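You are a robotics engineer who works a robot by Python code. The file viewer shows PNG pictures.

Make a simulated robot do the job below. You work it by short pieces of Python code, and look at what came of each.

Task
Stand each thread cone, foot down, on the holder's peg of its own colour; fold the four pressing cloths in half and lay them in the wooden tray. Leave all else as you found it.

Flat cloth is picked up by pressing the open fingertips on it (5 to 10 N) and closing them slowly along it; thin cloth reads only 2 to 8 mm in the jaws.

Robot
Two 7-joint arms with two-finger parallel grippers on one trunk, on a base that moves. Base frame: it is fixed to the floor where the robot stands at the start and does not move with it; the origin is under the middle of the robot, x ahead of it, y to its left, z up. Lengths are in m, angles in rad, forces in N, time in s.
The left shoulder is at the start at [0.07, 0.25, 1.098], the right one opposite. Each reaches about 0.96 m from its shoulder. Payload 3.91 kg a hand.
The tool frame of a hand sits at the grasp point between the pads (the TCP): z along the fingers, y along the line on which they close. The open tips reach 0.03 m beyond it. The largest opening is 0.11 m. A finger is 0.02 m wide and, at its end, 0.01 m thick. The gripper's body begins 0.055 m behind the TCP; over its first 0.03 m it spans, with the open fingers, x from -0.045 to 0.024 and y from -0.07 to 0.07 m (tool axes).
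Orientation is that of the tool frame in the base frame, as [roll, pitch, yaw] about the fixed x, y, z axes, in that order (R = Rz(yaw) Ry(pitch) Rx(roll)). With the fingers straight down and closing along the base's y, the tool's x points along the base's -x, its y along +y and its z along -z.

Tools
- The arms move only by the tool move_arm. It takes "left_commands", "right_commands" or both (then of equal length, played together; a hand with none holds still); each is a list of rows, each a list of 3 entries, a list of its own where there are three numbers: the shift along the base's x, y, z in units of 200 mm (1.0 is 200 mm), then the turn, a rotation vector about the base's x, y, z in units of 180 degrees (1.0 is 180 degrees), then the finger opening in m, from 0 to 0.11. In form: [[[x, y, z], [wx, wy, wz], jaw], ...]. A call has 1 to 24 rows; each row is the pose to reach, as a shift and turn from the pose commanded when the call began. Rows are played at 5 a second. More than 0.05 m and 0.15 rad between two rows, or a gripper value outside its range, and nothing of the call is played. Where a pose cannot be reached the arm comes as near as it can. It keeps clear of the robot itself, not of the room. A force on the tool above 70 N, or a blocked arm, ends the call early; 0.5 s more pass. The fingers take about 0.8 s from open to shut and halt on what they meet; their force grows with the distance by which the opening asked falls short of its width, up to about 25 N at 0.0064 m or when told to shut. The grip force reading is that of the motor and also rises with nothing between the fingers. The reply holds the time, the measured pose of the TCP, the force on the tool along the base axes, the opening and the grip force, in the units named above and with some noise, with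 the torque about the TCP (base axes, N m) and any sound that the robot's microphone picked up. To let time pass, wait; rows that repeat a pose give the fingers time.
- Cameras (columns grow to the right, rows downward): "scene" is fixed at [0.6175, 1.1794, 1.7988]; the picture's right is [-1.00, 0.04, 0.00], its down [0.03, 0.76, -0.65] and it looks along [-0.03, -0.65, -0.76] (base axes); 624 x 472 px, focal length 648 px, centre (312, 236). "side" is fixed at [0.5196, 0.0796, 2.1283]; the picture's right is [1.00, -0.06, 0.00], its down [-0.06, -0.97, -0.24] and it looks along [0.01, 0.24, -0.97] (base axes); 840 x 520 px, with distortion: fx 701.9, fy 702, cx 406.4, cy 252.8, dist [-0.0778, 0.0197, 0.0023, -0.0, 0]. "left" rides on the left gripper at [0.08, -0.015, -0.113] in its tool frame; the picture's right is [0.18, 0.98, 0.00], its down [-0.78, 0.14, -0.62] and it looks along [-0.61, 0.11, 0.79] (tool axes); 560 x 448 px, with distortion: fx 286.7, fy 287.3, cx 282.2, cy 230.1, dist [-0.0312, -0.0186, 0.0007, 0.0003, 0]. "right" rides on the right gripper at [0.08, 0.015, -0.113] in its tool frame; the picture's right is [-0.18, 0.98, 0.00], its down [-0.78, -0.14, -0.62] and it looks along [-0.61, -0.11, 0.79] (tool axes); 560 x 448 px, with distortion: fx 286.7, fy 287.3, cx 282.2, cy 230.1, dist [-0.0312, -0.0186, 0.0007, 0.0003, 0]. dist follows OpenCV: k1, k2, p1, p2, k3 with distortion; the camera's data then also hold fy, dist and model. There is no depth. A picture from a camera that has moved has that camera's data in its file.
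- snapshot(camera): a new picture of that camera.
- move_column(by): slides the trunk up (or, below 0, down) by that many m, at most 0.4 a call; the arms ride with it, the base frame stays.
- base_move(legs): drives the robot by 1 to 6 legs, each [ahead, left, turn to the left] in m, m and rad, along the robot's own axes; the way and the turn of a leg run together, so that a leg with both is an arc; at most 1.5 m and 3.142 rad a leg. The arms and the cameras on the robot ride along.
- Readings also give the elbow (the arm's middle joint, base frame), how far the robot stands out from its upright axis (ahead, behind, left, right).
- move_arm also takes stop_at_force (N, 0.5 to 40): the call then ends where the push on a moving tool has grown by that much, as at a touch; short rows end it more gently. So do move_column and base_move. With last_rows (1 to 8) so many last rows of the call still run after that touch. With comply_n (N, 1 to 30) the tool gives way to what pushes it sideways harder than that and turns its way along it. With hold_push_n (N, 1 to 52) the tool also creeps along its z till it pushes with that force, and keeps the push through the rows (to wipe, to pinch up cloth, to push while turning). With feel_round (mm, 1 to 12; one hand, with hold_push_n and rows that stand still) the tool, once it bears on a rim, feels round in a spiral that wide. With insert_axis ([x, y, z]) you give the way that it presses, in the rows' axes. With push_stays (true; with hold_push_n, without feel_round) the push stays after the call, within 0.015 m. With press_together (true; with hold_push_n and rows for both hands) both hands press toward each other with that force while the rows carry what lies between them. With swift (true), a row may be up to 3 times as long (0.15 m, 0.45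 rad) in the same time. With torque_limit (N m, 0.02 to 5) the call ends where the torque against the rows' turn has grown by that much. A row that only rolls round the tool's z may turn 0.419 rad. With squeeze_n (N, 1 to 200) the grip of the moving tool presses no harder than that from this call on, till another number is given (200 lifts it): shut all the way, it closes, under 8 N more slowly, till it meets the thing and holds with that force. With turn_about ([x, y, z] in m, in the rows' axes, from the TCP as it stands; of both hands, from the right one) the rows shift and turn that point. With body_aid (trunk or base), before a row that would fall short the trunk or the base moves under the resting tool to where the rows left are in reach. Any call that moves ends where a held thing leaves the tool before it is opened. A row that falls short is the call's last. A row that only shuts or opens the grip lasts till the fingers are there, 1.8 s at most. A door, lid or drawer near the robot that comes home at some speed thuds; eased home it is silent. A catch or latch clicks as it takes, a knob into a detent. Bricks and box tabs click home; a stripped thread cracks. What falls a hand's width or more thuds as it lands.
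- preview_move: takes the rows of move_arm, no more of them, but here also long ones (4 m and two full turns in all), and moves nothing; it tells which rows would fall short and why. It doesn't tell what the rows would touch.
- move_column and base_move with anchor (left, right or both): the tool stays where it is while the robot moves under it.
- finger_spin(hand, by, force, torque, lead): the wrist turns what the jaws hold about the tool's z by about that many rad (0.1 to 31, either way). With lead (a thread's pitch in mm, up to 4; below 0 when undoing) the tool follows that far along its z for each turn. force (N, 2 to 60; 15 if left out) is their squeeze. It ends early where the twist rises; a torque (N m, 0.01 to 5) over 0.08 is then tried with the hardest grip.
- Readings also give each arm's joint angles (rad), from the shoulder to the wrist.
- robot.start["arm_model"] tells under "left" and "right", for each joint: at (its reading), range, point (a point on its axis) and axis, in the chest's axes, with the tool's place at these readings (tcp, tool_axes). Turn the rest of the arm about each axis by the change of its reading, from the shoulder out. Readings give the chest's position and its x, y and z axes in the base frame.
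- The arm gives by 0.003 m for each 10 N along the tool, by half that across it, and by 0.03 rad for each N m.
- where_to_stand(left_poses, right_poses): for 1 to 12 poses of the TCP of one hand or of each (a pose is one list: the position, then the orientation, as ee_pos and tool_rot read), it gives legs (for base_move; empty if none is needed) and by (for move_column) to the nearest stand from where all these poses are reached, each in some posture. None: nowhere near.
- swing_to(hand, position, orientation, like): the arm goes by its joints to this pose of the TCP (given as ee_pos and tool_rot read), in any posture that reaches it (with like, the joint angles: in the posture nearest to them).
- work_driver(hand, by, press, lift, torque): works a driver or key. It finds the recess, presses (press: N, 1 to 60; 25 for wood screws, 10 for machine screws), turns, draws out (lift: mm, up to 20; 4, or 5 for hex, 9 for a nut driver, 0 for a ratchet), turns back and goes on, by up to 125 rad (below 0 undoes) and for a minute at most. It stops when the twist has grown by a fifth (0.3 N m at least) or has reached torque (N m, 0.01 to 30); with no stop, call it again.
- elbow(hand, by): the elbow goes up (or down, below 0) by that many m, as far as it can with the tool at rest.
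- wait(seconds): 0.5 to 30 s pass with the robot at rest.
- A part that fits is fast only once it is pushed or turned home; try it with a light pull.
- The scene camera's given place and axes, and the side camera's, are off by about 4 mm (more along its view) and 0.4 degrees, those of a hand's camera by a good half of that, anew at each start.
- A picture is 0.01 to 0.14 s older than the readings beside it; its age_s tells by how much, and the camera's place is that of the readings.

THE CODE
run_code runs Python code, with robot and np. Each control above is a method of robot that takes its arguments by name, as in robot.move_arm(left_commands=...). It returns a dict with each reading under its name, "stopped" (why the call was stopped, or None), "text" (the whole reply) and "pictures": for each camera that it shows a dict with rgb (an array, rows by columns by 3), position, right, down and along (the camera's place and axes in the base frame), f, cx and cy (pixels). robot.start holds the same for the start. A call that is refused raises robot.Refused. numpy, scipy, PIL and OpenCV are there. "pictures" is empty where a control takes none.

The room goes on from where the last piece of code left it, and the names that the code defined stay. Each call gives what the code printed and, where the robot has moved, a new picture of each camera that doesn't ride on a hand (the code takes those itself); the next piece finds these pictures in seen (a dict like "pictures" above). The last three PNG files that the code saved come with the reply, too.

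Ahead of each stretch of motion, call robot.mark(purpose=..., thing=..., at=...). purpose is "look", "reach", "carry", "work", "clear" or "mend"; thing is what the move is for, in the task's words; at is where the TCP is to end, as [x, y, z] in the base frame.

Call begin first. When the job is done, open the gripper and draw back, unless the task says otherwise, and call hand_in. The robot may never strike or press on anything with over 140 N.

Request:
begin()

```text
The code runs in /workdir/runs/start0.
time_s: 0.0
left_ee_pos: [0.408, 0.4946, 0.9947]
left_tool_rot: [3.14, 0.0, 3.14]
left_wrist_force: [0.0, 0.0, 0.0]
left_torque: [0.0, 0.0, 0.0]
left_grip_width: 0.11
left_grasp_force: 0.0
left_joint angles: [0.339, 1.744, -0.195, 2.089, 1.78, -1.616, 0.476]
left_elbow: [0.0671, 0.6449, 1.166]
right_ee_pos: [0.5537, 0.033, 0.9715]
right_tool_rot: [-3.134, 0.003, -3.136]
right_wrist_force: [0.0, 0.0, 0.0]
right_torque: [0.0, 0.0, 0.0]
right_grip_width: 0.11
right_grasp_force: 0.0
right_joint angles: [1.583, 0.234, -1.417, 1.621, -1.56, 1.73, -1.759]
right_elbow: [0.4641, -0.323, 1.1061]
trunk travel left (down, up): [-0.533, 0.407]
robot x, y, heading: [0.003, -0.0022, -0.002]
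stands out: [0.6, 0.29, 0.72, 0.39]
chest position: [0.0037, 0.0019, 1.0978]
chest axes: [[1.0, 0.0, -0.0032], [0.0, 1.0, -0.0018], [0.0032, 0.0018, 1.0]]
at 0 s; pictures: scene, side
```

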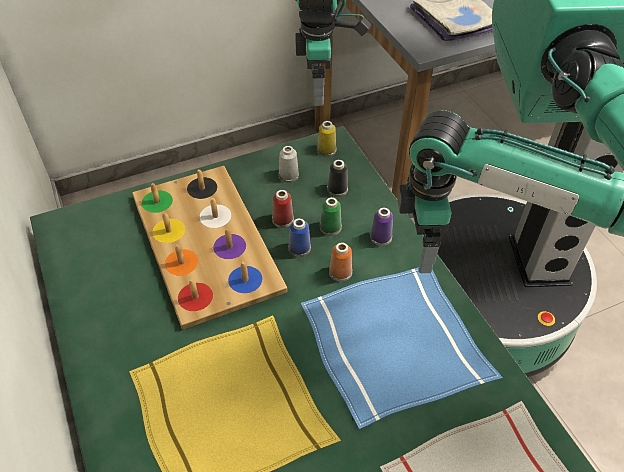

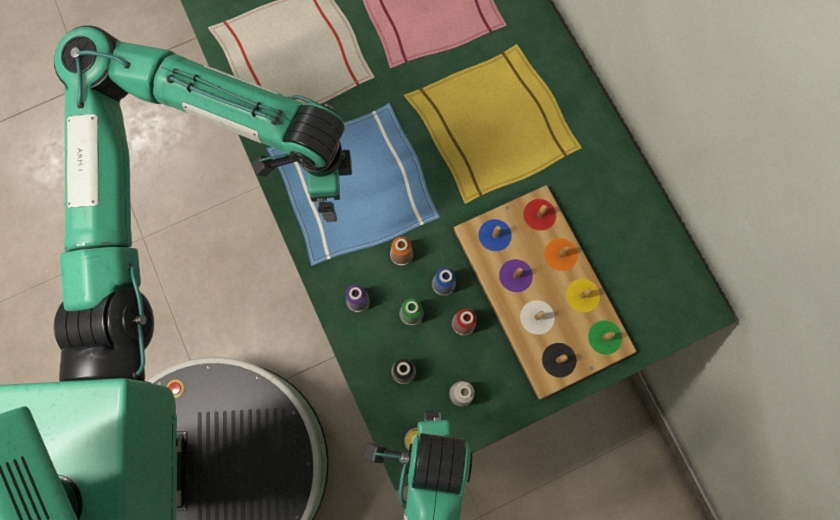

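```python
import numpy as np, cv2, json
from PIL import Image
print(robot.start.keys())
print({k:v for k,v in robot.start.items() if k not in('pictures',)})
for k,p in robot.start['pictures'].items():
    print(k,{a:b for a,b in p.items() if a!='rgb'})
    Image.fromarray(p['rgb']).save(f'start_{k}.png')
L=robot.snapshot(camera='left'); R=robot.snapshot(camera='right')
print(L.keys())
for r in (L,R):
  for k,p in r['pictures'].items():
    print(k,{a:b for a,b in p.items() if a!='rgb'})
    Image.fromarray(p['rgb']).resize((1120,896),Image.LANCZOS).save(f'{k}.png')
```

```text
dict_keys(['stopped', 'text', 'time_s', 'left_ee_pos', 'left_tool_rot', 'left_wrist_force', 'left_torque', 'left_grip_width', 'left_grasp_force', 'left_joint angles', 'left_elbow', 'right_ee_pos', 'right_tool_rot', 'right_wrist_force', 'right_torque', 'right_grip_width', 'right_grasp_force', 'right_joint angles', 'right_elbow', 'trunk travel left (down, up)', 'robot x, y, heading', 'stands out', 'chest position', 'chest axes', 'pictures', 'arm_model'])
{'stopped': None, 'text': 'time_s: 0.0\nleft_ee_pos: [0.408, 0.4946, 0.9947]\nleft_tool_rot: [3.14, 0.0, 3.14]\nleft_wrist_force: [0.0, 0.0, 0.0]\nleft_torque: [0.0, 0.0, 0.0]\nleft_grip_width: 0.11\nleft_grasp_force: 0.0\nleft_joint angles: [0.339, 1.744, -0.195, 2.089, 1.78, -1.616, 0.476]\nleft_elbow: [0.0671, 0.6449, 1.166]\nright_ee_pos: [0.5537, 0.033, 0.9715]\nright_tool_rot: [-3.134, 0.003, -3.136]\nright_wrist_force: [0.0, 0.0, 0.0]\nright_torque: [0.0, 0.0, 0.0]\nright_grip_width: 0.11\nright_grasp_force: 0.0\nright_joint angles: [1.583, 0.234, -1.417, 1.621, -1.56, 1.73, -1.759]\nright_elbow: [0.4641, -0.323, 1.1061]\ntrunk travel left (down, up): [-0.533, 0.407]\nrobot x, y, heading: [0.003, -0.0022, -0.002]\nstands out: [0.6, 0.29, 0.72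, 0.39]\nchest position: [0.0037, 0.0019, 1.0978]\nchest axes: [[1.0, 0.0, -0.0032], [0.0, 1.0, -0.0018], [0.0032, 0.0018, 1.0]]', 'time_s': 0.0, 'left_ee_pos': [0.408, 0.4946, 0.9947], 'left_tool_rot': [3.14, 0.0, 3.14], 'left_wrist_force': [0.0, 0.0, 0.0], 'left_torque': [0.0, 0.0, 0.0], 'left_grip_width': 0.11, 'left_grasp_force': 0.0, 'left_joint angles': [0.339, 1.744, -0.195, 2.089, 1.78, -1.616, 0.476], 'left_elbow': [0.0671, 0.6449, 1.166], 'right_ee_pos': [0.5537, 0.033, 0.9715], 'right_tool_rot': [-3.134, 0.003, -3.136], 'right_wrist_force': [0.0, 0.0, 0.0], 'right_torque': [0.0, 0.0, 0.0], 'right_grip_width': 0.11, 'right_grasp_force': 0.0, 'right_joint angles': [1.583, 0.234, -1.417, 1.621, -1.56, 1.73, -1.759], 'right_elbow': [0.4641, -0.323, 1.1061], 'trunk travel left (down, up)': [-0.533, 0.407], 'robot x, y, heading': [0.003, -0.0022, -0.002], 'stands out': [0.6, 0.29, 0.72, 0.39], 'chest position': [0.0037, 0.0019, 1.0978], 'chest axes': [[1.0, 0.0, -0.0032], [0.0, 1.0, -0.0018], [0.0032, 0.0018, 1.0]], 'arm_model': {'left': {'at': [0.33859, 1.74323, -0.19548, 2.08933, 1.78058, -1.61548, 0.4763], 'range': [[-1.15192, 2.96706], [-0.40143, 2.56563], [-2.56563, 2.56563], [0.03491, 2.51327], [-2.86234, 2.86234], [-2.00713, 2.00713], [-3.00197, 3.00197]], 'point': [[0.0664, 0.1724, 0.0009], [0.0664, 0.248, 0.001], [0.0595, 0.3662, 0.0206], [0.0632, 0.6426, 0.0693], [0.177, 0.6057, 0.0793], [0.4001, 0.4901, 0.0914], [0.4005, 0.4904, 0.0364]], 'axis': [[0.0, -1.0, -0.0018], [0.9422, -0.0006, 0.3352], [0.0575, -0.9849, -0.1634], [0.141, 0.1701, -0.9753], [-0.8869, 0.4595, -0.0481], [-0.4596, -0.8881, -0.0079], [-0.0066, -0.0054, 1.0]], 'slides': [False, False, False, False, False, False, False], 'tcp': [0.4014, 0.4911, -0.0986], 'tool_axes': [[-1.0, 0.0014, -0.0066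], [0.0014, 1.0, 0.0054], [0.0066, 0.0054, -1.0]]}, 'right': {'at': [1.58249, 0.23387, -1.41721, 1.62124, -1.55998, 1.73014, -1.75877], 'range': [[-1.15192, 2.96706], [-0.40143, 2.56563], [-2.56563, 2.56563], [0.03491, 2.51327], [-2.86234, 2.86234], [-2.00713, 2.00713], [-3.00197, 3.00197]], 'point': [[0.0664, -0.1764, 0.0002], [0.0664, -0.252, 0.0001], [0.1832, -0.2798, 0.0018], [0.46, -0.3255, 0.0089], [0.5007, -0.2141, 0.028], [0.5454, 0.0303, 0.0675], [0.546, 0.0301, 0.0125]], 'axis': [[0.0, -1.0, -0.0018], [0.0149, 0.0018, -0.9999], [0.9727, -0.2318, 0.0141], [-0.0502, -0.1507, 0.9873], [0.1775, 0.9715, 0.1573], [-0.9833, 0.1815, -0.0113], [0.0108, -0.0035, -0.9999]], 'slides': [False, False, False, False, False, False, False], 'tcp': [0.5474, 0.0296, -0.1225], 'tool_axes': [[-0.9999, -0.0055, -0.0108], [-0.0055, 1.0, -0.0036], [0.0108, -0.0035, -0.9999]]}}}
scene {'position': array([0.6175, 1.1794, 1.7988]), 'right': array([-0.9992,  0.0405,  0.    ]), 'down': array([ 0.0308,  0.7603, -0.6488]), 'along': array([-0.0263, -0.6483, -0.761 ]), 'f': 648.4, 'cx': 312.0, 'cy': 236.0, 'age_s': 0.042}
right {'position': array([0.4741, 0.0485, 1.084 ]), 'right': array([ 0.1731,  0.9848, -0.0074]), 'down': array([ 0.7729, -0.1313,  0.6209]), 'along': array([ 0.6106, -0.1131, -0.7839]), 'f': 286.7, 'cx': 282.2, 'cy': 230.1, 'fy': 287.3, 'dist': array([-0.0312, -0.0186,  0.0007,  0.0003,  0.    ]), 'model': 'radial', 'age_s': 0.039}
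left {'position': array([0.328 , 0.4796, 1.1086]), 'right': array([-1.766e-01,  9.842e-01,  5.000e-04]), 'down': array([0.7751, 0.1388, 0.6163]), 'along': array([ 0.6066,  0.1093, -0.7875]), 'f': 286.7, 'cx': 282.2, 'cy': 230.1, 'fy': 287.3, 'dist': array([-0.0312, -0.0186,  0.0007,  0.0003,  0.    ]), 'model': 'radial', 'age_s': 0.047}
side {'position': array([0.5196, 0.0796, 2.1283]), 'right': array([ 0.998 , -0.0629,  0.    ]), 'down': array([-0.061 , -0.9691, -0.239 ]), 'along': array([ 0.015 ,  0.2386, -0.971 ]), 'f': 701.9, 'cx': 406.4, 'cy': 252.8, 'fy': 702.0, 'dist': array([-0.0778,  0.0197,  0.0023, -0.    ,  0.    ]), 'model': 'radial', 'age_s': 0.041}
dict_keys(['stopped', 'text', 'taken', 'pictures'])
left {'position': array([0.328 , 0.4796, 1.1086]), 'right': array([-1.766e-01,  9.842e-01,  5.000e-04]), 'down': array([0.7751, 0.1388, 0.6163]), 'along': array([ 0.6066,  0.1093, -0.7875]), 'f': 286.7, 'cx': 282.2, 'cy': 230.1, 'fy': 287.3, 'dist': array([-0.0312, -0.0186,  0.0007,  0.0003,  0.    ]), 'model': 'radial', 'age_s': 0.047}
right {'position': array([0.4741, 0.0485, 1.084 ]), 'right': array([ 0.1731,  0.9848, -0.0074]), 'down': array([ 0.7729, -0.1313,  0.6209]), 'along': array([ 0.6106, -0.1131, -0.7839]), 'f': 286.7, 'cx': 282.2, 'cy': 230.1, 'fy': 287.3, 'dist': array([-0.0312, -0.0186,  0.0007,  0.0003,  0.    ]), 'model': 'radial', 'age_s': 0.039}
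at 0 s; pictures: start_side.png, left.png, right.png
```

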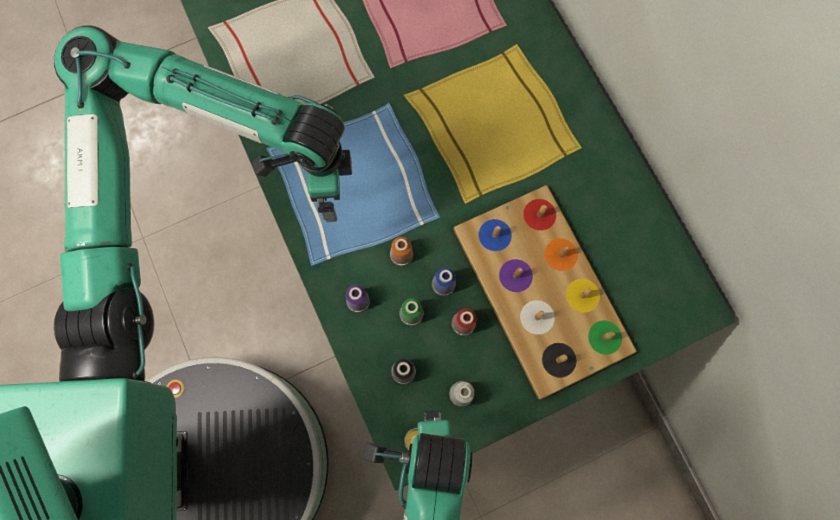

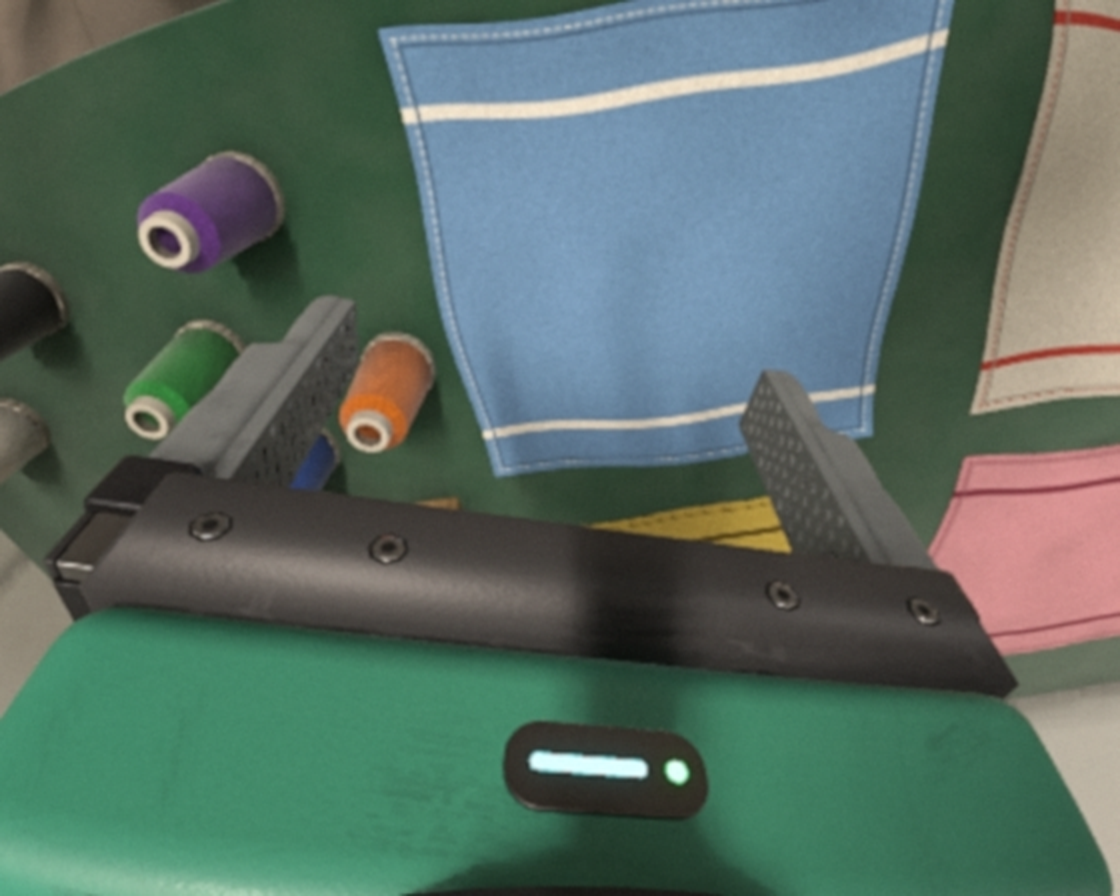

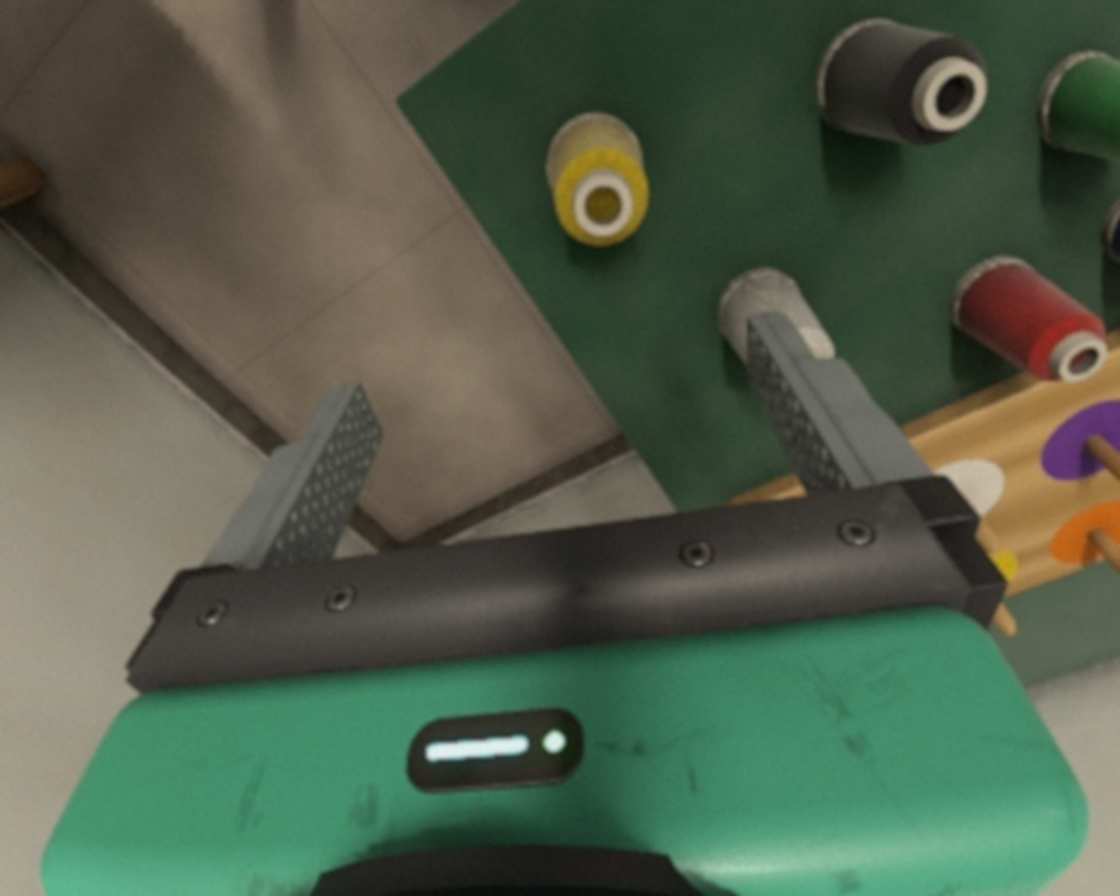

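```python
from scipy.spatial.transform import Rotation as Rot
from scipy.optimize import least_squares
P0=dict(robot.start['pictures']); P0['left']=L['pictures']['left']; P0['right']=R['pictures']['right']
def Kd(c):
    K=np.array([[c['f'],0,c['cx']],[0,c.get('fy',c['f']),c['cy']],[0,0,1.]])
    d=np.array(c.get('dist',np.zeros(5)),float)
    return K,d
def Rc(c): 
    M=np.array([c['right'],c['down'],c['along']],float)
    U,S,Vt=np.linalg.svd(M); return U@Vt
def proj(c,X):
    X=np.atleast_2d(np.array(X,float)); K,d=Kd(c)
    Y=(X-np.array(c['position']))@Rc(c).T
    uv,_=cv2.projectPoints(Y,np.zeros(3),np.zeros(3),K,d)
    return uv.reshape(-1,2)
def ray(c,uv):
    uv=np.array(uv,float).reshape(-1,1,2); K,d=Kd(c)
    n=cv2.undistortPointsIter(uv,K,d,None,None,(cv2.TERM_CRITERIA_COUNT|cv2.TERM_CRITERIA_EPS,50,1e-9)).reshape(-1,2)
    v=np.c_[n,np.ones(len(n))]@Rc(c)
    return v/np.linalg.norm(v,axis=1,keepdims=True)
def onz(c,uv,z):
    v=ray(c,uv); p=np.array(c['position'])
    t=(z-p[2])/v[:,2]
    return (p+v*t[:,None]).squeeze()
def tri(obs):
    A=np.zeros((3,3));b=np.zeros(3)
    for c,uv in obs:
        v=ray(c,uv)[0];M=np.eye(3)-np.outer(v,v);A+=M;b+=M@np.array(c['position'])
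    X=np.linalg.solve(A,b)
    return X,[np.round(proj(c,X)[0]-np.array(uv),1) for c,uv in obs]
def crop(c,box,s,name,grid=10,pts=None):
    from PIL import ImageDraw
    x0,y0,x1,y1=box
    im=Image.fromarray(c['rgb']).crop(box).resize(((x1-x0)*s,(y1-y0)*s),Image.BICUBIC)
    d=ImageDraw.Draw(im)
    if grid:
      for x in range((x0//grid+1)*grid,x1,grid):
        X=(x-x0+.5)*s; d.line([X,0,X,6],fill='white'); 
        if x%(2*grid)==0: d.text((X+2,6),str(x),fill='white')
      for y in range((y0//grid+1)*grid,y1,grid):
        Y=(y-y0+.5)*s; d.line([0,Y,6,Y],fill='white'); 
        if y%(2*grid)==0: d.text((8,Y-4),str(y),fill='white')
    if pts is not None:
        for u,v in pts:
            X=(u-x0+.5)*s;Y=(v-y0+.5)*s
            d.ellipse([X-1.5,Y-1.5,X+1.5,Y+1.5],fill=(255,0,255))
    im.save(name)
crop(P0['scene'],(120,110,420,340),4,'a.png')
crop(P0['side'],(330,170,650,460),4,'b.png')
```

```text
at 0 s; pictures: a.png, b.png
```

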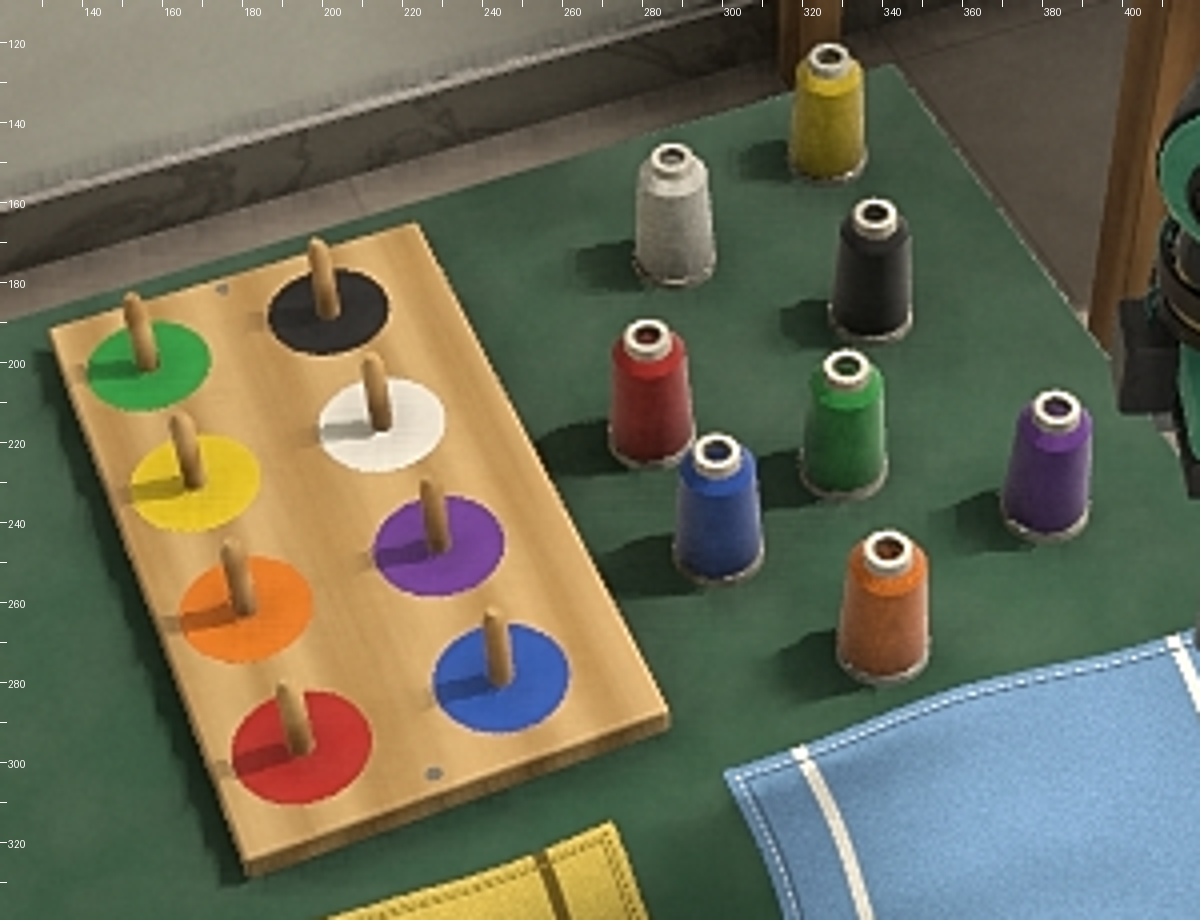

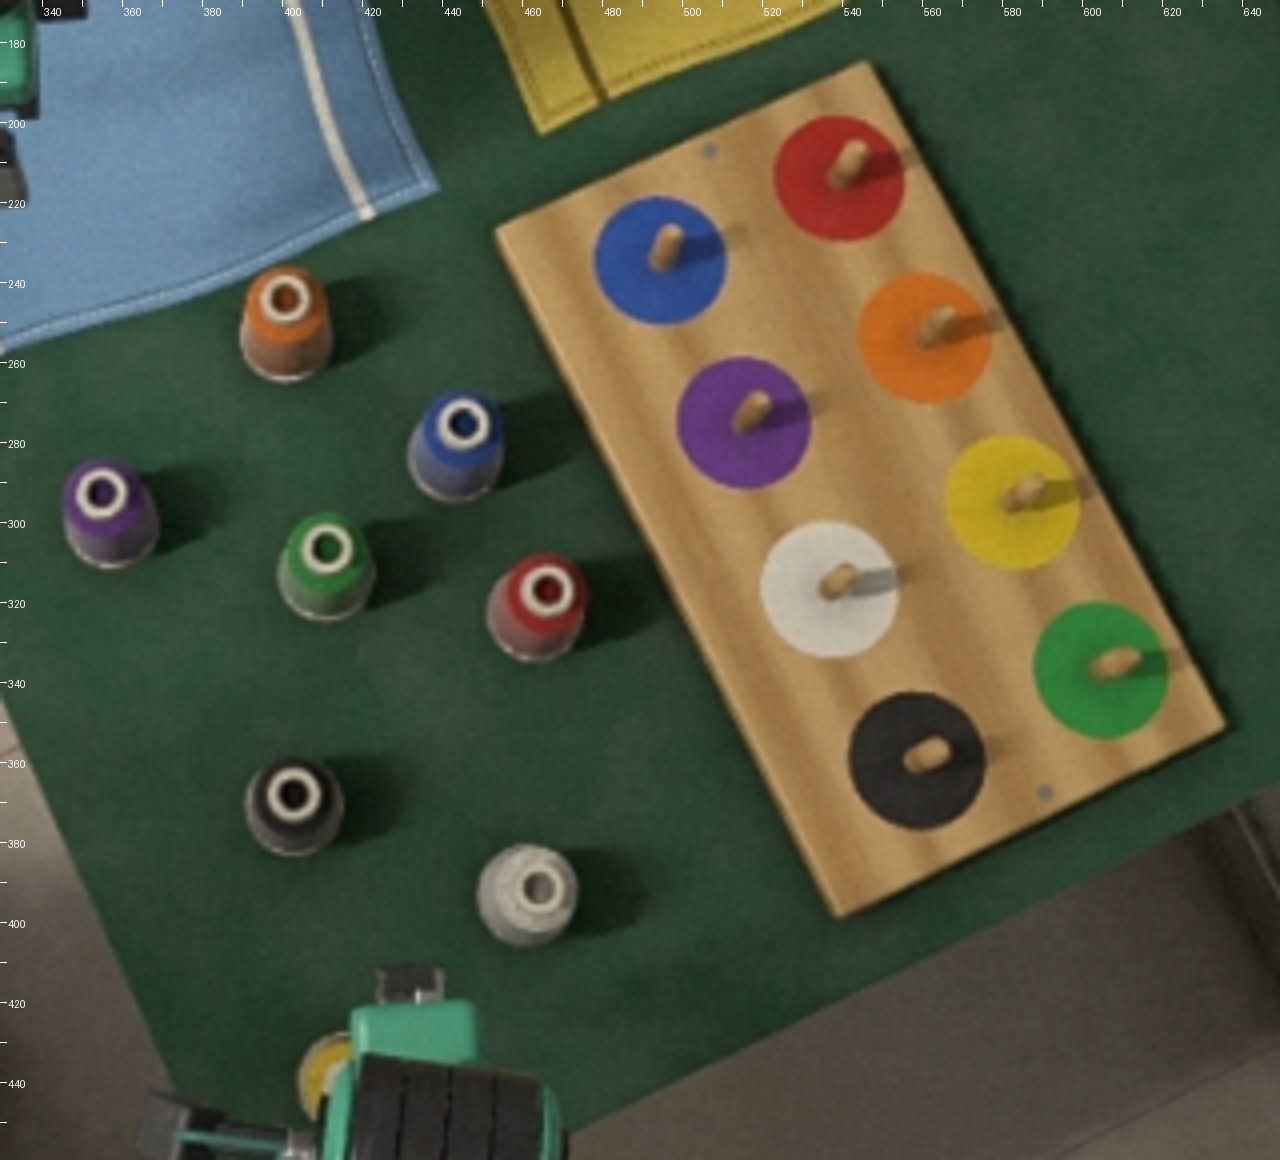

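```python
def cv(X,Y,o,s): return (o[0]+X/s-.5,o[1]+Y/s-.5)
sc=lambda X,Y:cv(X,Y,(120,110),4); sd=lambda X,Y:cv(X,Y,(330,170),4); h2=lambda X,Y:cv(X,Y,(0,0),2)
O={
'c_yellow':{'scene':sc(829,57),'right':h2(603,203)},
'c_white':{'scene':sc(671,157),'side':sd(538,887)},
'c_black':{'scene':sc(875,213),'side':sd(293,793),'right':h2(951,94)},
'c_red':{'scene':sc(647,335),'side':sd(547,590),'right':h2(1080,357)},
'c_green':{'scene':sc(847,367),'side':sd(327,548),'left':h2(149,417)},
'c_blue':{'scene':sc(717,453),'side':sd(463,424)},
'c_purple':{'scene':sc(1056,409),'side':sd(101,492),'left':h2(167,239)},
'c_orange':{'scene':sc(888,550),'side':sd(285,298),'left':h2(368,431)},
'd_green':{'scene':sc(149,365),'side':sd(1100,669)},
'd_black':{'scene':sc(328,311),'side':sd(917,760)},
'd_yellow':{'scene':sc(196,483),'side':sd(1012,502)},
'd_white':{'scene':sc(382,424),'side':sd(829,589)},
'd_orange':{'scene':sc(246,609),'side':sd(924,337)},
'd_purple':{'scene':sc(439,545),'side':sd(743,422)},
'd_red':{'scene':sc(302,747),'side':sd(839,178)},
'd_blue':{'scene':sc(501,677),'side':sd(660,260)},
'blue_nr':{'scene':sc(724,773),'side':sd(440,190),'left':h2(496,476)},
'yel_c':{'scene':sc(611,822),'side':sd(541,135)},
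'tab_c':{'scene':sc(893,64),'right':h2(397,99)},
'p_blue':{'scene':sc(493,612),'side':sd(670,235)},
'p_black':{'scene':sc(317,243),'side':sd(937,749)},
'p_green':{'scene':sc(133,298),'side':sd(1129,657)},
'p_red':{'scene':sc(286,688),'side':sd(855,151)},
'scr1':{'scene':sc(434,773),'side':sd(710,151)},
'scr2':{'scene':sc(223,289),'side':sd(1045,792)},
}
for k,o in O.items():
    X,e=tri([(P0[c],uv) for c,uv in o.items()]); print(k,X.round(4),e)
```

```text
c_yellow [0.5354 0.05   0.8569] [array([1.4, 0.5]), array([-0.6,  4.9])]
c_white [0.6269 0.1317 0.8602] [array([0.6, 0. ]), array([ 0.8, -0. ])]
c_black [0.5185 0.1775 0.8557] [array([1.4, 0.9]), array([-0.4,  1.7]), array([2.3, 5.7])]
c_red [0.6394 0.2628 0.8538] [array([1.6, 1.7]), array([-0.8,  1.3]), array([0.2, 6. ])]
c_green [0.54   0.2871 0.8538] [array([1.3, 1. ]), array([-0.8,  2.1]), array([1.9, 4.5])]
c_blue [0.6088 0.3439 0.8588] [array([0.3, 0. ]), array([ 0.3, -0. ])]
c_purple [0.4378 0.3202 0.8547] [array([1.8, 0.8]), array([-0.9,  1.7]), array([2. , 6.5])]
c_orange [0.5283 0.4066 0.8535] [array([1.2, 1.2]), array([-0.7,  2. ]), array([1.2, 4.1])]
d_green [0.9072 0.218  0.8009] [array([0.4, 0.1]), array([ 0.4, -0. ])]
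d_black [0.815  0.1811 0.8005] [array([0.5, 0.1]), array([ 0.6, -0. ])]
d_yellow [0.8745 0.3012 0.7998] [array([0.2, 0. ]), array([ 0.2, -0. ])]
d_white [0.7816 0.2647 0.8003] [array([0.3, 0. ]), array([ 0.4, -0. ])]
d_orange [0.8412 0.3851 0.8008] [array([0.3, 0. ]), array([ 0.3, -0. ])]
d_purple [0.7484 0.3484 0.801 ] [array([0.4, 0. ]), array([ 0.4, -0. ])]
d_red [0.808  0.4684 0.8005] [array([0.1, 0. ]), array([ 0.1, -0. ])]
d_blue [0.7155 0.4318 0.8011] [array([0.3, 0. ]), array([ 0.3, -0. ])]
blue_nr [0.6099 0.478  0.7779] [array([0.5, 1.1]), array([-0.7,  1.5]), array([0.4, 2.2])]
yel_c [0.6641 0.505  0.7837] [array([0.1, 0. ]), array([ 0.1, -0. ])]
tab_c [ 0.4918 -0.0354  0.78  ] [array([0.9, 0.2]), array([0.3, 2.7])]
p_blue [0.7148 0.4307 0.85  ] [array([0.6, 0.1]), array([ 0.6, -0. ])]
p_black [0.8138 0.1815 0.8514] [array([0.7, 0.1]), array([ 0.8, -0.1])]
p_green [0.9067 0.2175 0.8504] [array([0.3, 0.1]), array([ 0.3, -0. ])]
p_red [0.8082 0.468  0.8463] [array([0.6, 0.1]), array([ 0.5, -0.1])]
scr1 [0.7454 0.4861 0.8011] [array([0.1, 0. ]), array([ 0.1, -0. ])]
scr2 [0.8736 0.1621 0.8007] [array([0.3, 0.1]), array([ 0.4, -0. ])]
at 0 s; pictures: none, as the robot has not moved
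```

```python
def Rm(rpy): return Rot.from_euler('xyz',rpy).as_matrix()
st=robot.start
for h in('left','right'):
    p=np.array(st[h+'_ee_pos']);Rt=Rm(st[h+'_tool_rot'])
    c=P0[h]
    print(h,(Rt.T@(c['position']-p)).round(4),(Rc(c)@Rt).round(4))
    pts=[p+Rt@np.array([x,s*y,0.03]) for s in(-1,1) for x in(-.01,.01) for y in(.055,.065)]
    uv=proj(c,pts);print(uv.round(1))
    crop(c,(90,130,470,300),3,h+'.png',pts=uv)
th=np.arctan2(0.9072-0.808,0.4684-0.218); print(th,np.degrees(th))
def down(yaw): return [np.pi,0,np.pi+yaw]
lp=[[0.808,0.468,0.92]+down(th),[0.841,0.385,0.92]+down(th),[0.438,0.32,0.83]+down(th),[0.808,0.468,0.85]+down(th)]
rp=[[0.907,0.218,0.92]+down(th),[0.8745,0.301,0.92]+down(th),[0.535,0.05,0.83]+down(th),[0.8745,0.301,0.85]+down(th)]
print(robot.where_to_stand(left_poses=lp,right_poses=rp))
print(robot.where_to_stand(left_poses=lp+rp))
```

```text
left [ 0.08   -0.0149 -0.1139] [[ 0.1782  0.984   0.0011]
 [-0.7749  0.141  -0.6161]
 [-0.6064  0.109   0.7877]]
[[185.8 187.1]
 [168.1 184.5]
 [185.  154.6]
 [165.9 151.6]
 [368.4 215.3]
 [383.7 217.7]
 [380.9 187.1]
 [397.1 189.9]]
right [ 0.0792  0.0151 -0.1129] [[-1.786e-01  9.839e-01  4.000e-04]
 [-7.740e-01 -1.402e-01 -6.175e-01]
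 [-6.075e-01 -1.106e-01  7.866e-01]]
[[195.4 214.7]
 [180.  217.1]
 [182.8 186.3]
 [166.4 189.2]
 [379.5 186.4]
 [397.3 183.7]
 [380.3 153.5]
 [399.6 150.4]]
0.377196957313432 21.611793699235925
{'stopped': None, 'text': 'legs: [[0.3, 0.375, 0.0]]\nby: 0.2', 'legs': [[0.3, 0.375, 0.0]], 'by': 0.2, 'pictures': {}}
{'stopped': None, 'text': 'legs: [[0.15, 0.0, 0.0], [0.0, 0.0, -0.524]]\nby: 0.2', 'legs': [[0.15, 0.0, 0.0], [0.0, 0.0, -0.524]], 'by': 0.2, 'pictures': {}}
at 0 s; pictures: scene, side, left.png, right.png
```

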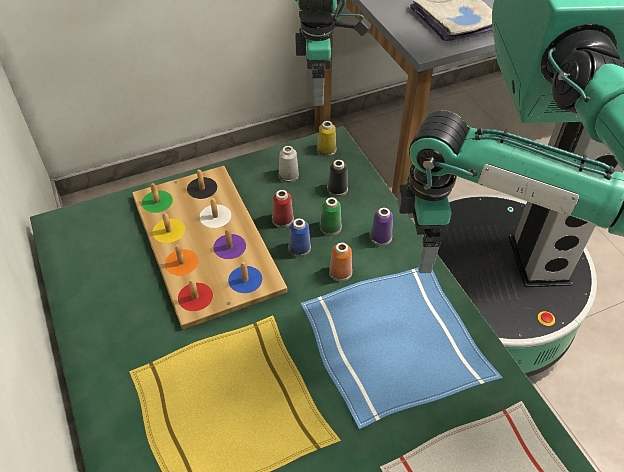

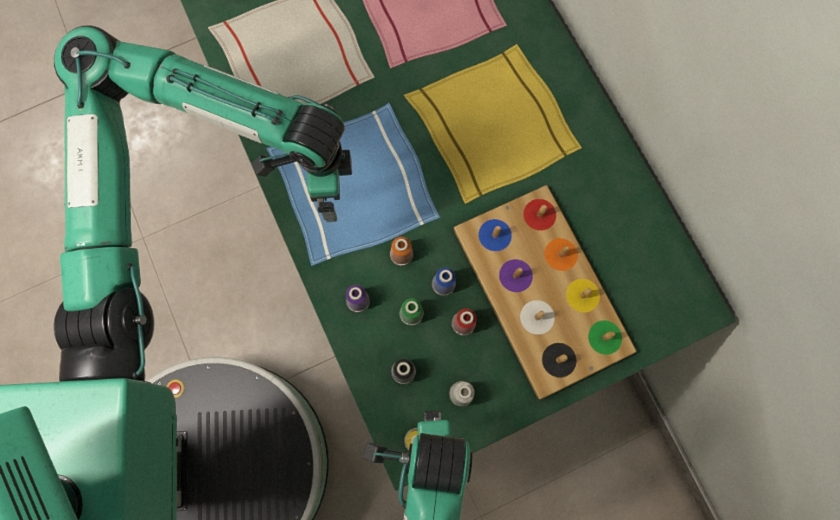

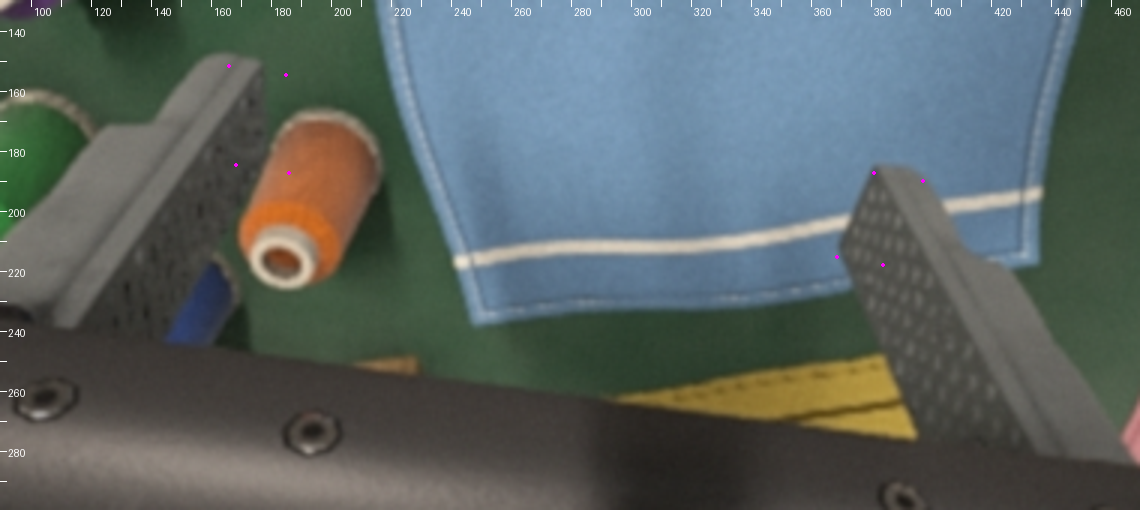

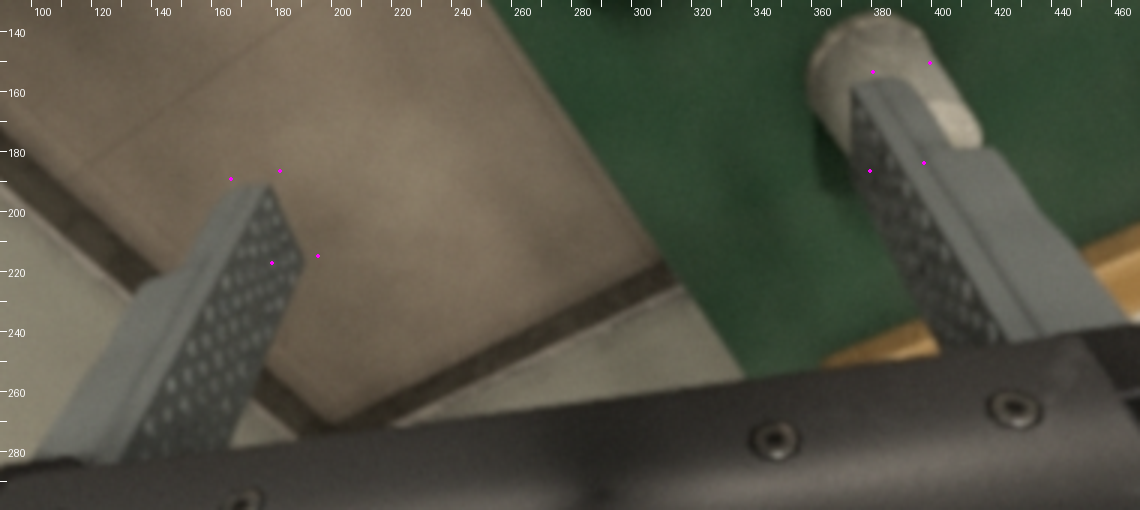

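```python
TH=0.3772
A=np.array([np.cos(TH),np.sin(TH),0]);B=np.array([-np.sin(TH),np.cos(TH),0]);Z=np.array([0,0,1.])
RT=np.array([A,B,Z])
def T(X): return np.asarray(X)@RT.T
def W(X): return np.asarray(X)@RT
np.set_printoptions(precision=4,suppress=True,linewidth=160)
s=P0['side'];n=P0['scene']
print('edge',T(onz(s,[(181,0),(330,345),(372,440),(738,320),(548,0)],0.782)))
print('edge sc',T(onz(n,[(343,126),(30,217),(590,472),(80,470)],0.782)))
print('blue',T(onz(n,[(301,303),(430,268),(501,377),(360,427)],0.784)))
print('yel',T(onz(s,[(465,203),(404,95),(518,44),(581,148)],0.784)))
print('white',T(onz(s,[(208,28),(374,77)],0.784)))
print('pink',T(onz(s,[(390,68),(507,26)],0.784)))
for z in(0.2,0.27,0.33):
  print('base',z,onz(s,[(327,465),(310,410),(270,373),(215,358),(150,378)],z),onz(n,[(575,330),(520,350),(510,198)],z))
print('tab2',T(onz(n,[(415,68),(495,50),(352,0)],0.75)))
print('wall',T(onz(n,[(60,195),(330,118)],0.0)))
AM=robot.start['arm_model']
def fk(h,q):
    m=AM[h];Rr=np.eye(3);t=np.zeros(3);pts=[]
    for i in range(7):
        ax=np.array(m['axis'][i]);ax=ax/np.linalg.norm(ax);p=np.array(m['point'][i])
        pts.append(Rr@p+t)
        Ri=Rot.from_rotvec(ax*(q[i]-m['at'][i])).as_matrix()
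        t=Rr@(p-Ri@p)+t;Rr=Rr@Ri
    return Rr@np.array(m['tcp'])+t,Rr@np.array(m['tool_axes']).T,np.array(pts)
def ik(h,p,Rt,q0):
    rg=np.array(AM[h]['range'])
    def f(q):
        a,b,_=fk(h,q)
        return np.r_[a-p,0.2*Rot.from_matrix(b@Rt.T).as_rotvec(),0.002*(q-q0)]
    r=least_squares(f,np.clip(q0,rg[:,0]+.06,rg[:,1]-.06),bounds=(rg[:,0]+.05,rg[:,1]-.05))
    return r.x,np.linalg.norm(r.fun[:6])
for h in('left','right'):
    q0=np.array(AM[h]['at']);print(h,fk(h,q0)[0])
```

```text
edge [[ 0.4479  0.9176  0.782 ]
 [ 0.4436  0.0803  0.782 ]
 [ 0.4429 -0.1147  0.782 ]
 [ 1.1849 -0.217   0.782 ]
 [ 1.1805  0.569   0.782 ]]
edge sc [[ 0.4472 -0.2114  0.782 ]
 [ 1.1802 -0.2134  0.782 ]
 [ 0.455   0.6998  0.782 ]
 [ 1.1875  0.3713  0.782 ]]
blue [[0.744  0.2219 0.784 ]
 [0.4783 0.2485 0.784 ]
 [0.4882 0.5051 0.784 ]
 [0.7527 0.4874 0.784 ]]
yel [[0.8039 0.2251 0.784 ]
 [0.7942 0.4929 0.784 ]
 [1.0679 0.4987 0.784 ]
 [1.0742 0.2302 0.784 ]]
white [[0.4775 0.8229 0.784 ]
 [0.7546 0.558  0.784 ]]
pink [[0.7942 0.5628 0.784 ]
 [1.0668 0.5478 0.784 ]]
base 0.2 [[ 0.3031 -0.0108  0.2   ]
 [ 0.263   0.135   0.2   ]
 [ 0.1571  0.2403  0.2   ]
 [ 0.0061  0.2899  0.2   ]
 [-0.1743  0.2456  0.2   ]] [[-0.1812  0.204   0.2   ]
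 [-0.0063  0.2629  0.2   ]
 [-0.1194 -0.3255  0.2   ]]
base 0.27 [[ 0.3109 -0.0075  0.27  ]
 [ 0.2723  0.133   0.27  ]
 [ 0.1702  0.2344  0.27  ]
 [ 0.0247  0.2823  0.27  ]
 [-0.1491  0.2396  0.27  ]] [[-0.1462  0.2467  0.27  ]
 [ 0.021   0.303   0.27  ]
 [-0.0872 -0.2596  0.27  ]]
base 0.33 [[ 0.3177 -0.0047  0.33  ]
 [ 0.2803  0.1313  0.33  ]
 [ 0.1815  0.2294  0.33  ]
 [ 0.0407  0.2757  0.33  ]
 [-0.1275  0.2344  0.33  ]] [[-0.1162  0.2833  0.33  ]
 [ 0.0444  0.3374  0.33  ]
 [-0.0595 -0.2031  0.33  ]]
tab2 [[ 0.1445 -0.3849  0.75  ]
 [-0.104  -0.3681  0.75  ]
 [ 0.1452 -0.772   0.75  ]]
wall [[ 1.1896 -1.1165  0.    ]
 [ 0.0438 -1.1129  0.    ]]
left [ 0.4014  0.4911 -0.0986]
right [ 0.5474  0.0296 -0.1225]
at 0 s; pictures: none, as the robot has not moved
```

```python
LOG=[]
def brief(r):
    for k in('stopped','time_s','left_ee_pos','left_tool_rot','left_wrist_force','left_grip_width','left_grasp_force','right_ee_pos','right_tool_rot','right_wrist_force','right_grip_width','right_grasp_force','robot x, y, heading','chest position'):
        if k in r: print(k,r[k],end='; ')
    print()
SH={}
def snap(cam,name=None,save=True):
    c=robot.snapshot(camera=cam)['pictures'][cam]
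    if name: SH[name]=c
    if save:
        im=Image.fromarray(c['rgb'])
        if cam in('left','right'): im=im.resize((1120,896),Image.BICUBIC)
        im.save(cam+'.png')
    return c
robot.mark(purpose='reach',thing='thread cones',at=[0.198,0.61,0.995])
r=robot.base_move(legs=[[0,0,TH+0.002]]);S=r
print(r['text'])
snap('left','L1');snap('right','R1')
```

```text
time_s: 1.8
left_ee_pos: [0.1971, 0.61, 0.9945]
left_tool_rot: [3.142, -0.002, -2.766]
left_wrist_force: [0.0, 0.2, -0.2]
left_torque: [-0.03, 0.0, 0.0]
left_grip_width: 0.11
left_grasp_force: 0.1
left_joint angles: [0.34, 1.745, -0.199, 2.089, 1.782, -1.614, 0.476]
left_elbow: [-0.1751, 0.6241, 1.166]
right_ee_pos: [0.5028, 0.2342, 0.9718]
right_tool_rot: [-3.133, 0.004, -2.759]
right_wrist_force: [0.1, 0.1, 0.1]
right_torque: [-0.02, 0.02, 0.0]
right_grip_width: 0.11
right_grasp_force: 0.0
right_joint angles: [1.583, 0.234, -1.417, 1.62, -1.559, 1.731, -1.759]
right_elbow: [0.55, -0.1298, 1.1059]
trunk travel left (down, up): [-0.533, 0.407]
robot x, y, heading: [0.0008, -0.0009, 0.373]
stands out: [0.6, 0.29, 0.72, 0.39]
chest position: [0.0024, 0.0033, 1.0978]
chest axes: [[0.93, 0.3675, -0.0031], [-0.3675, 0.93, -0.002], [0.0022, 0.003, 1.0]]
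at 2 s; pictures: scene, side, left.png, right.png
```

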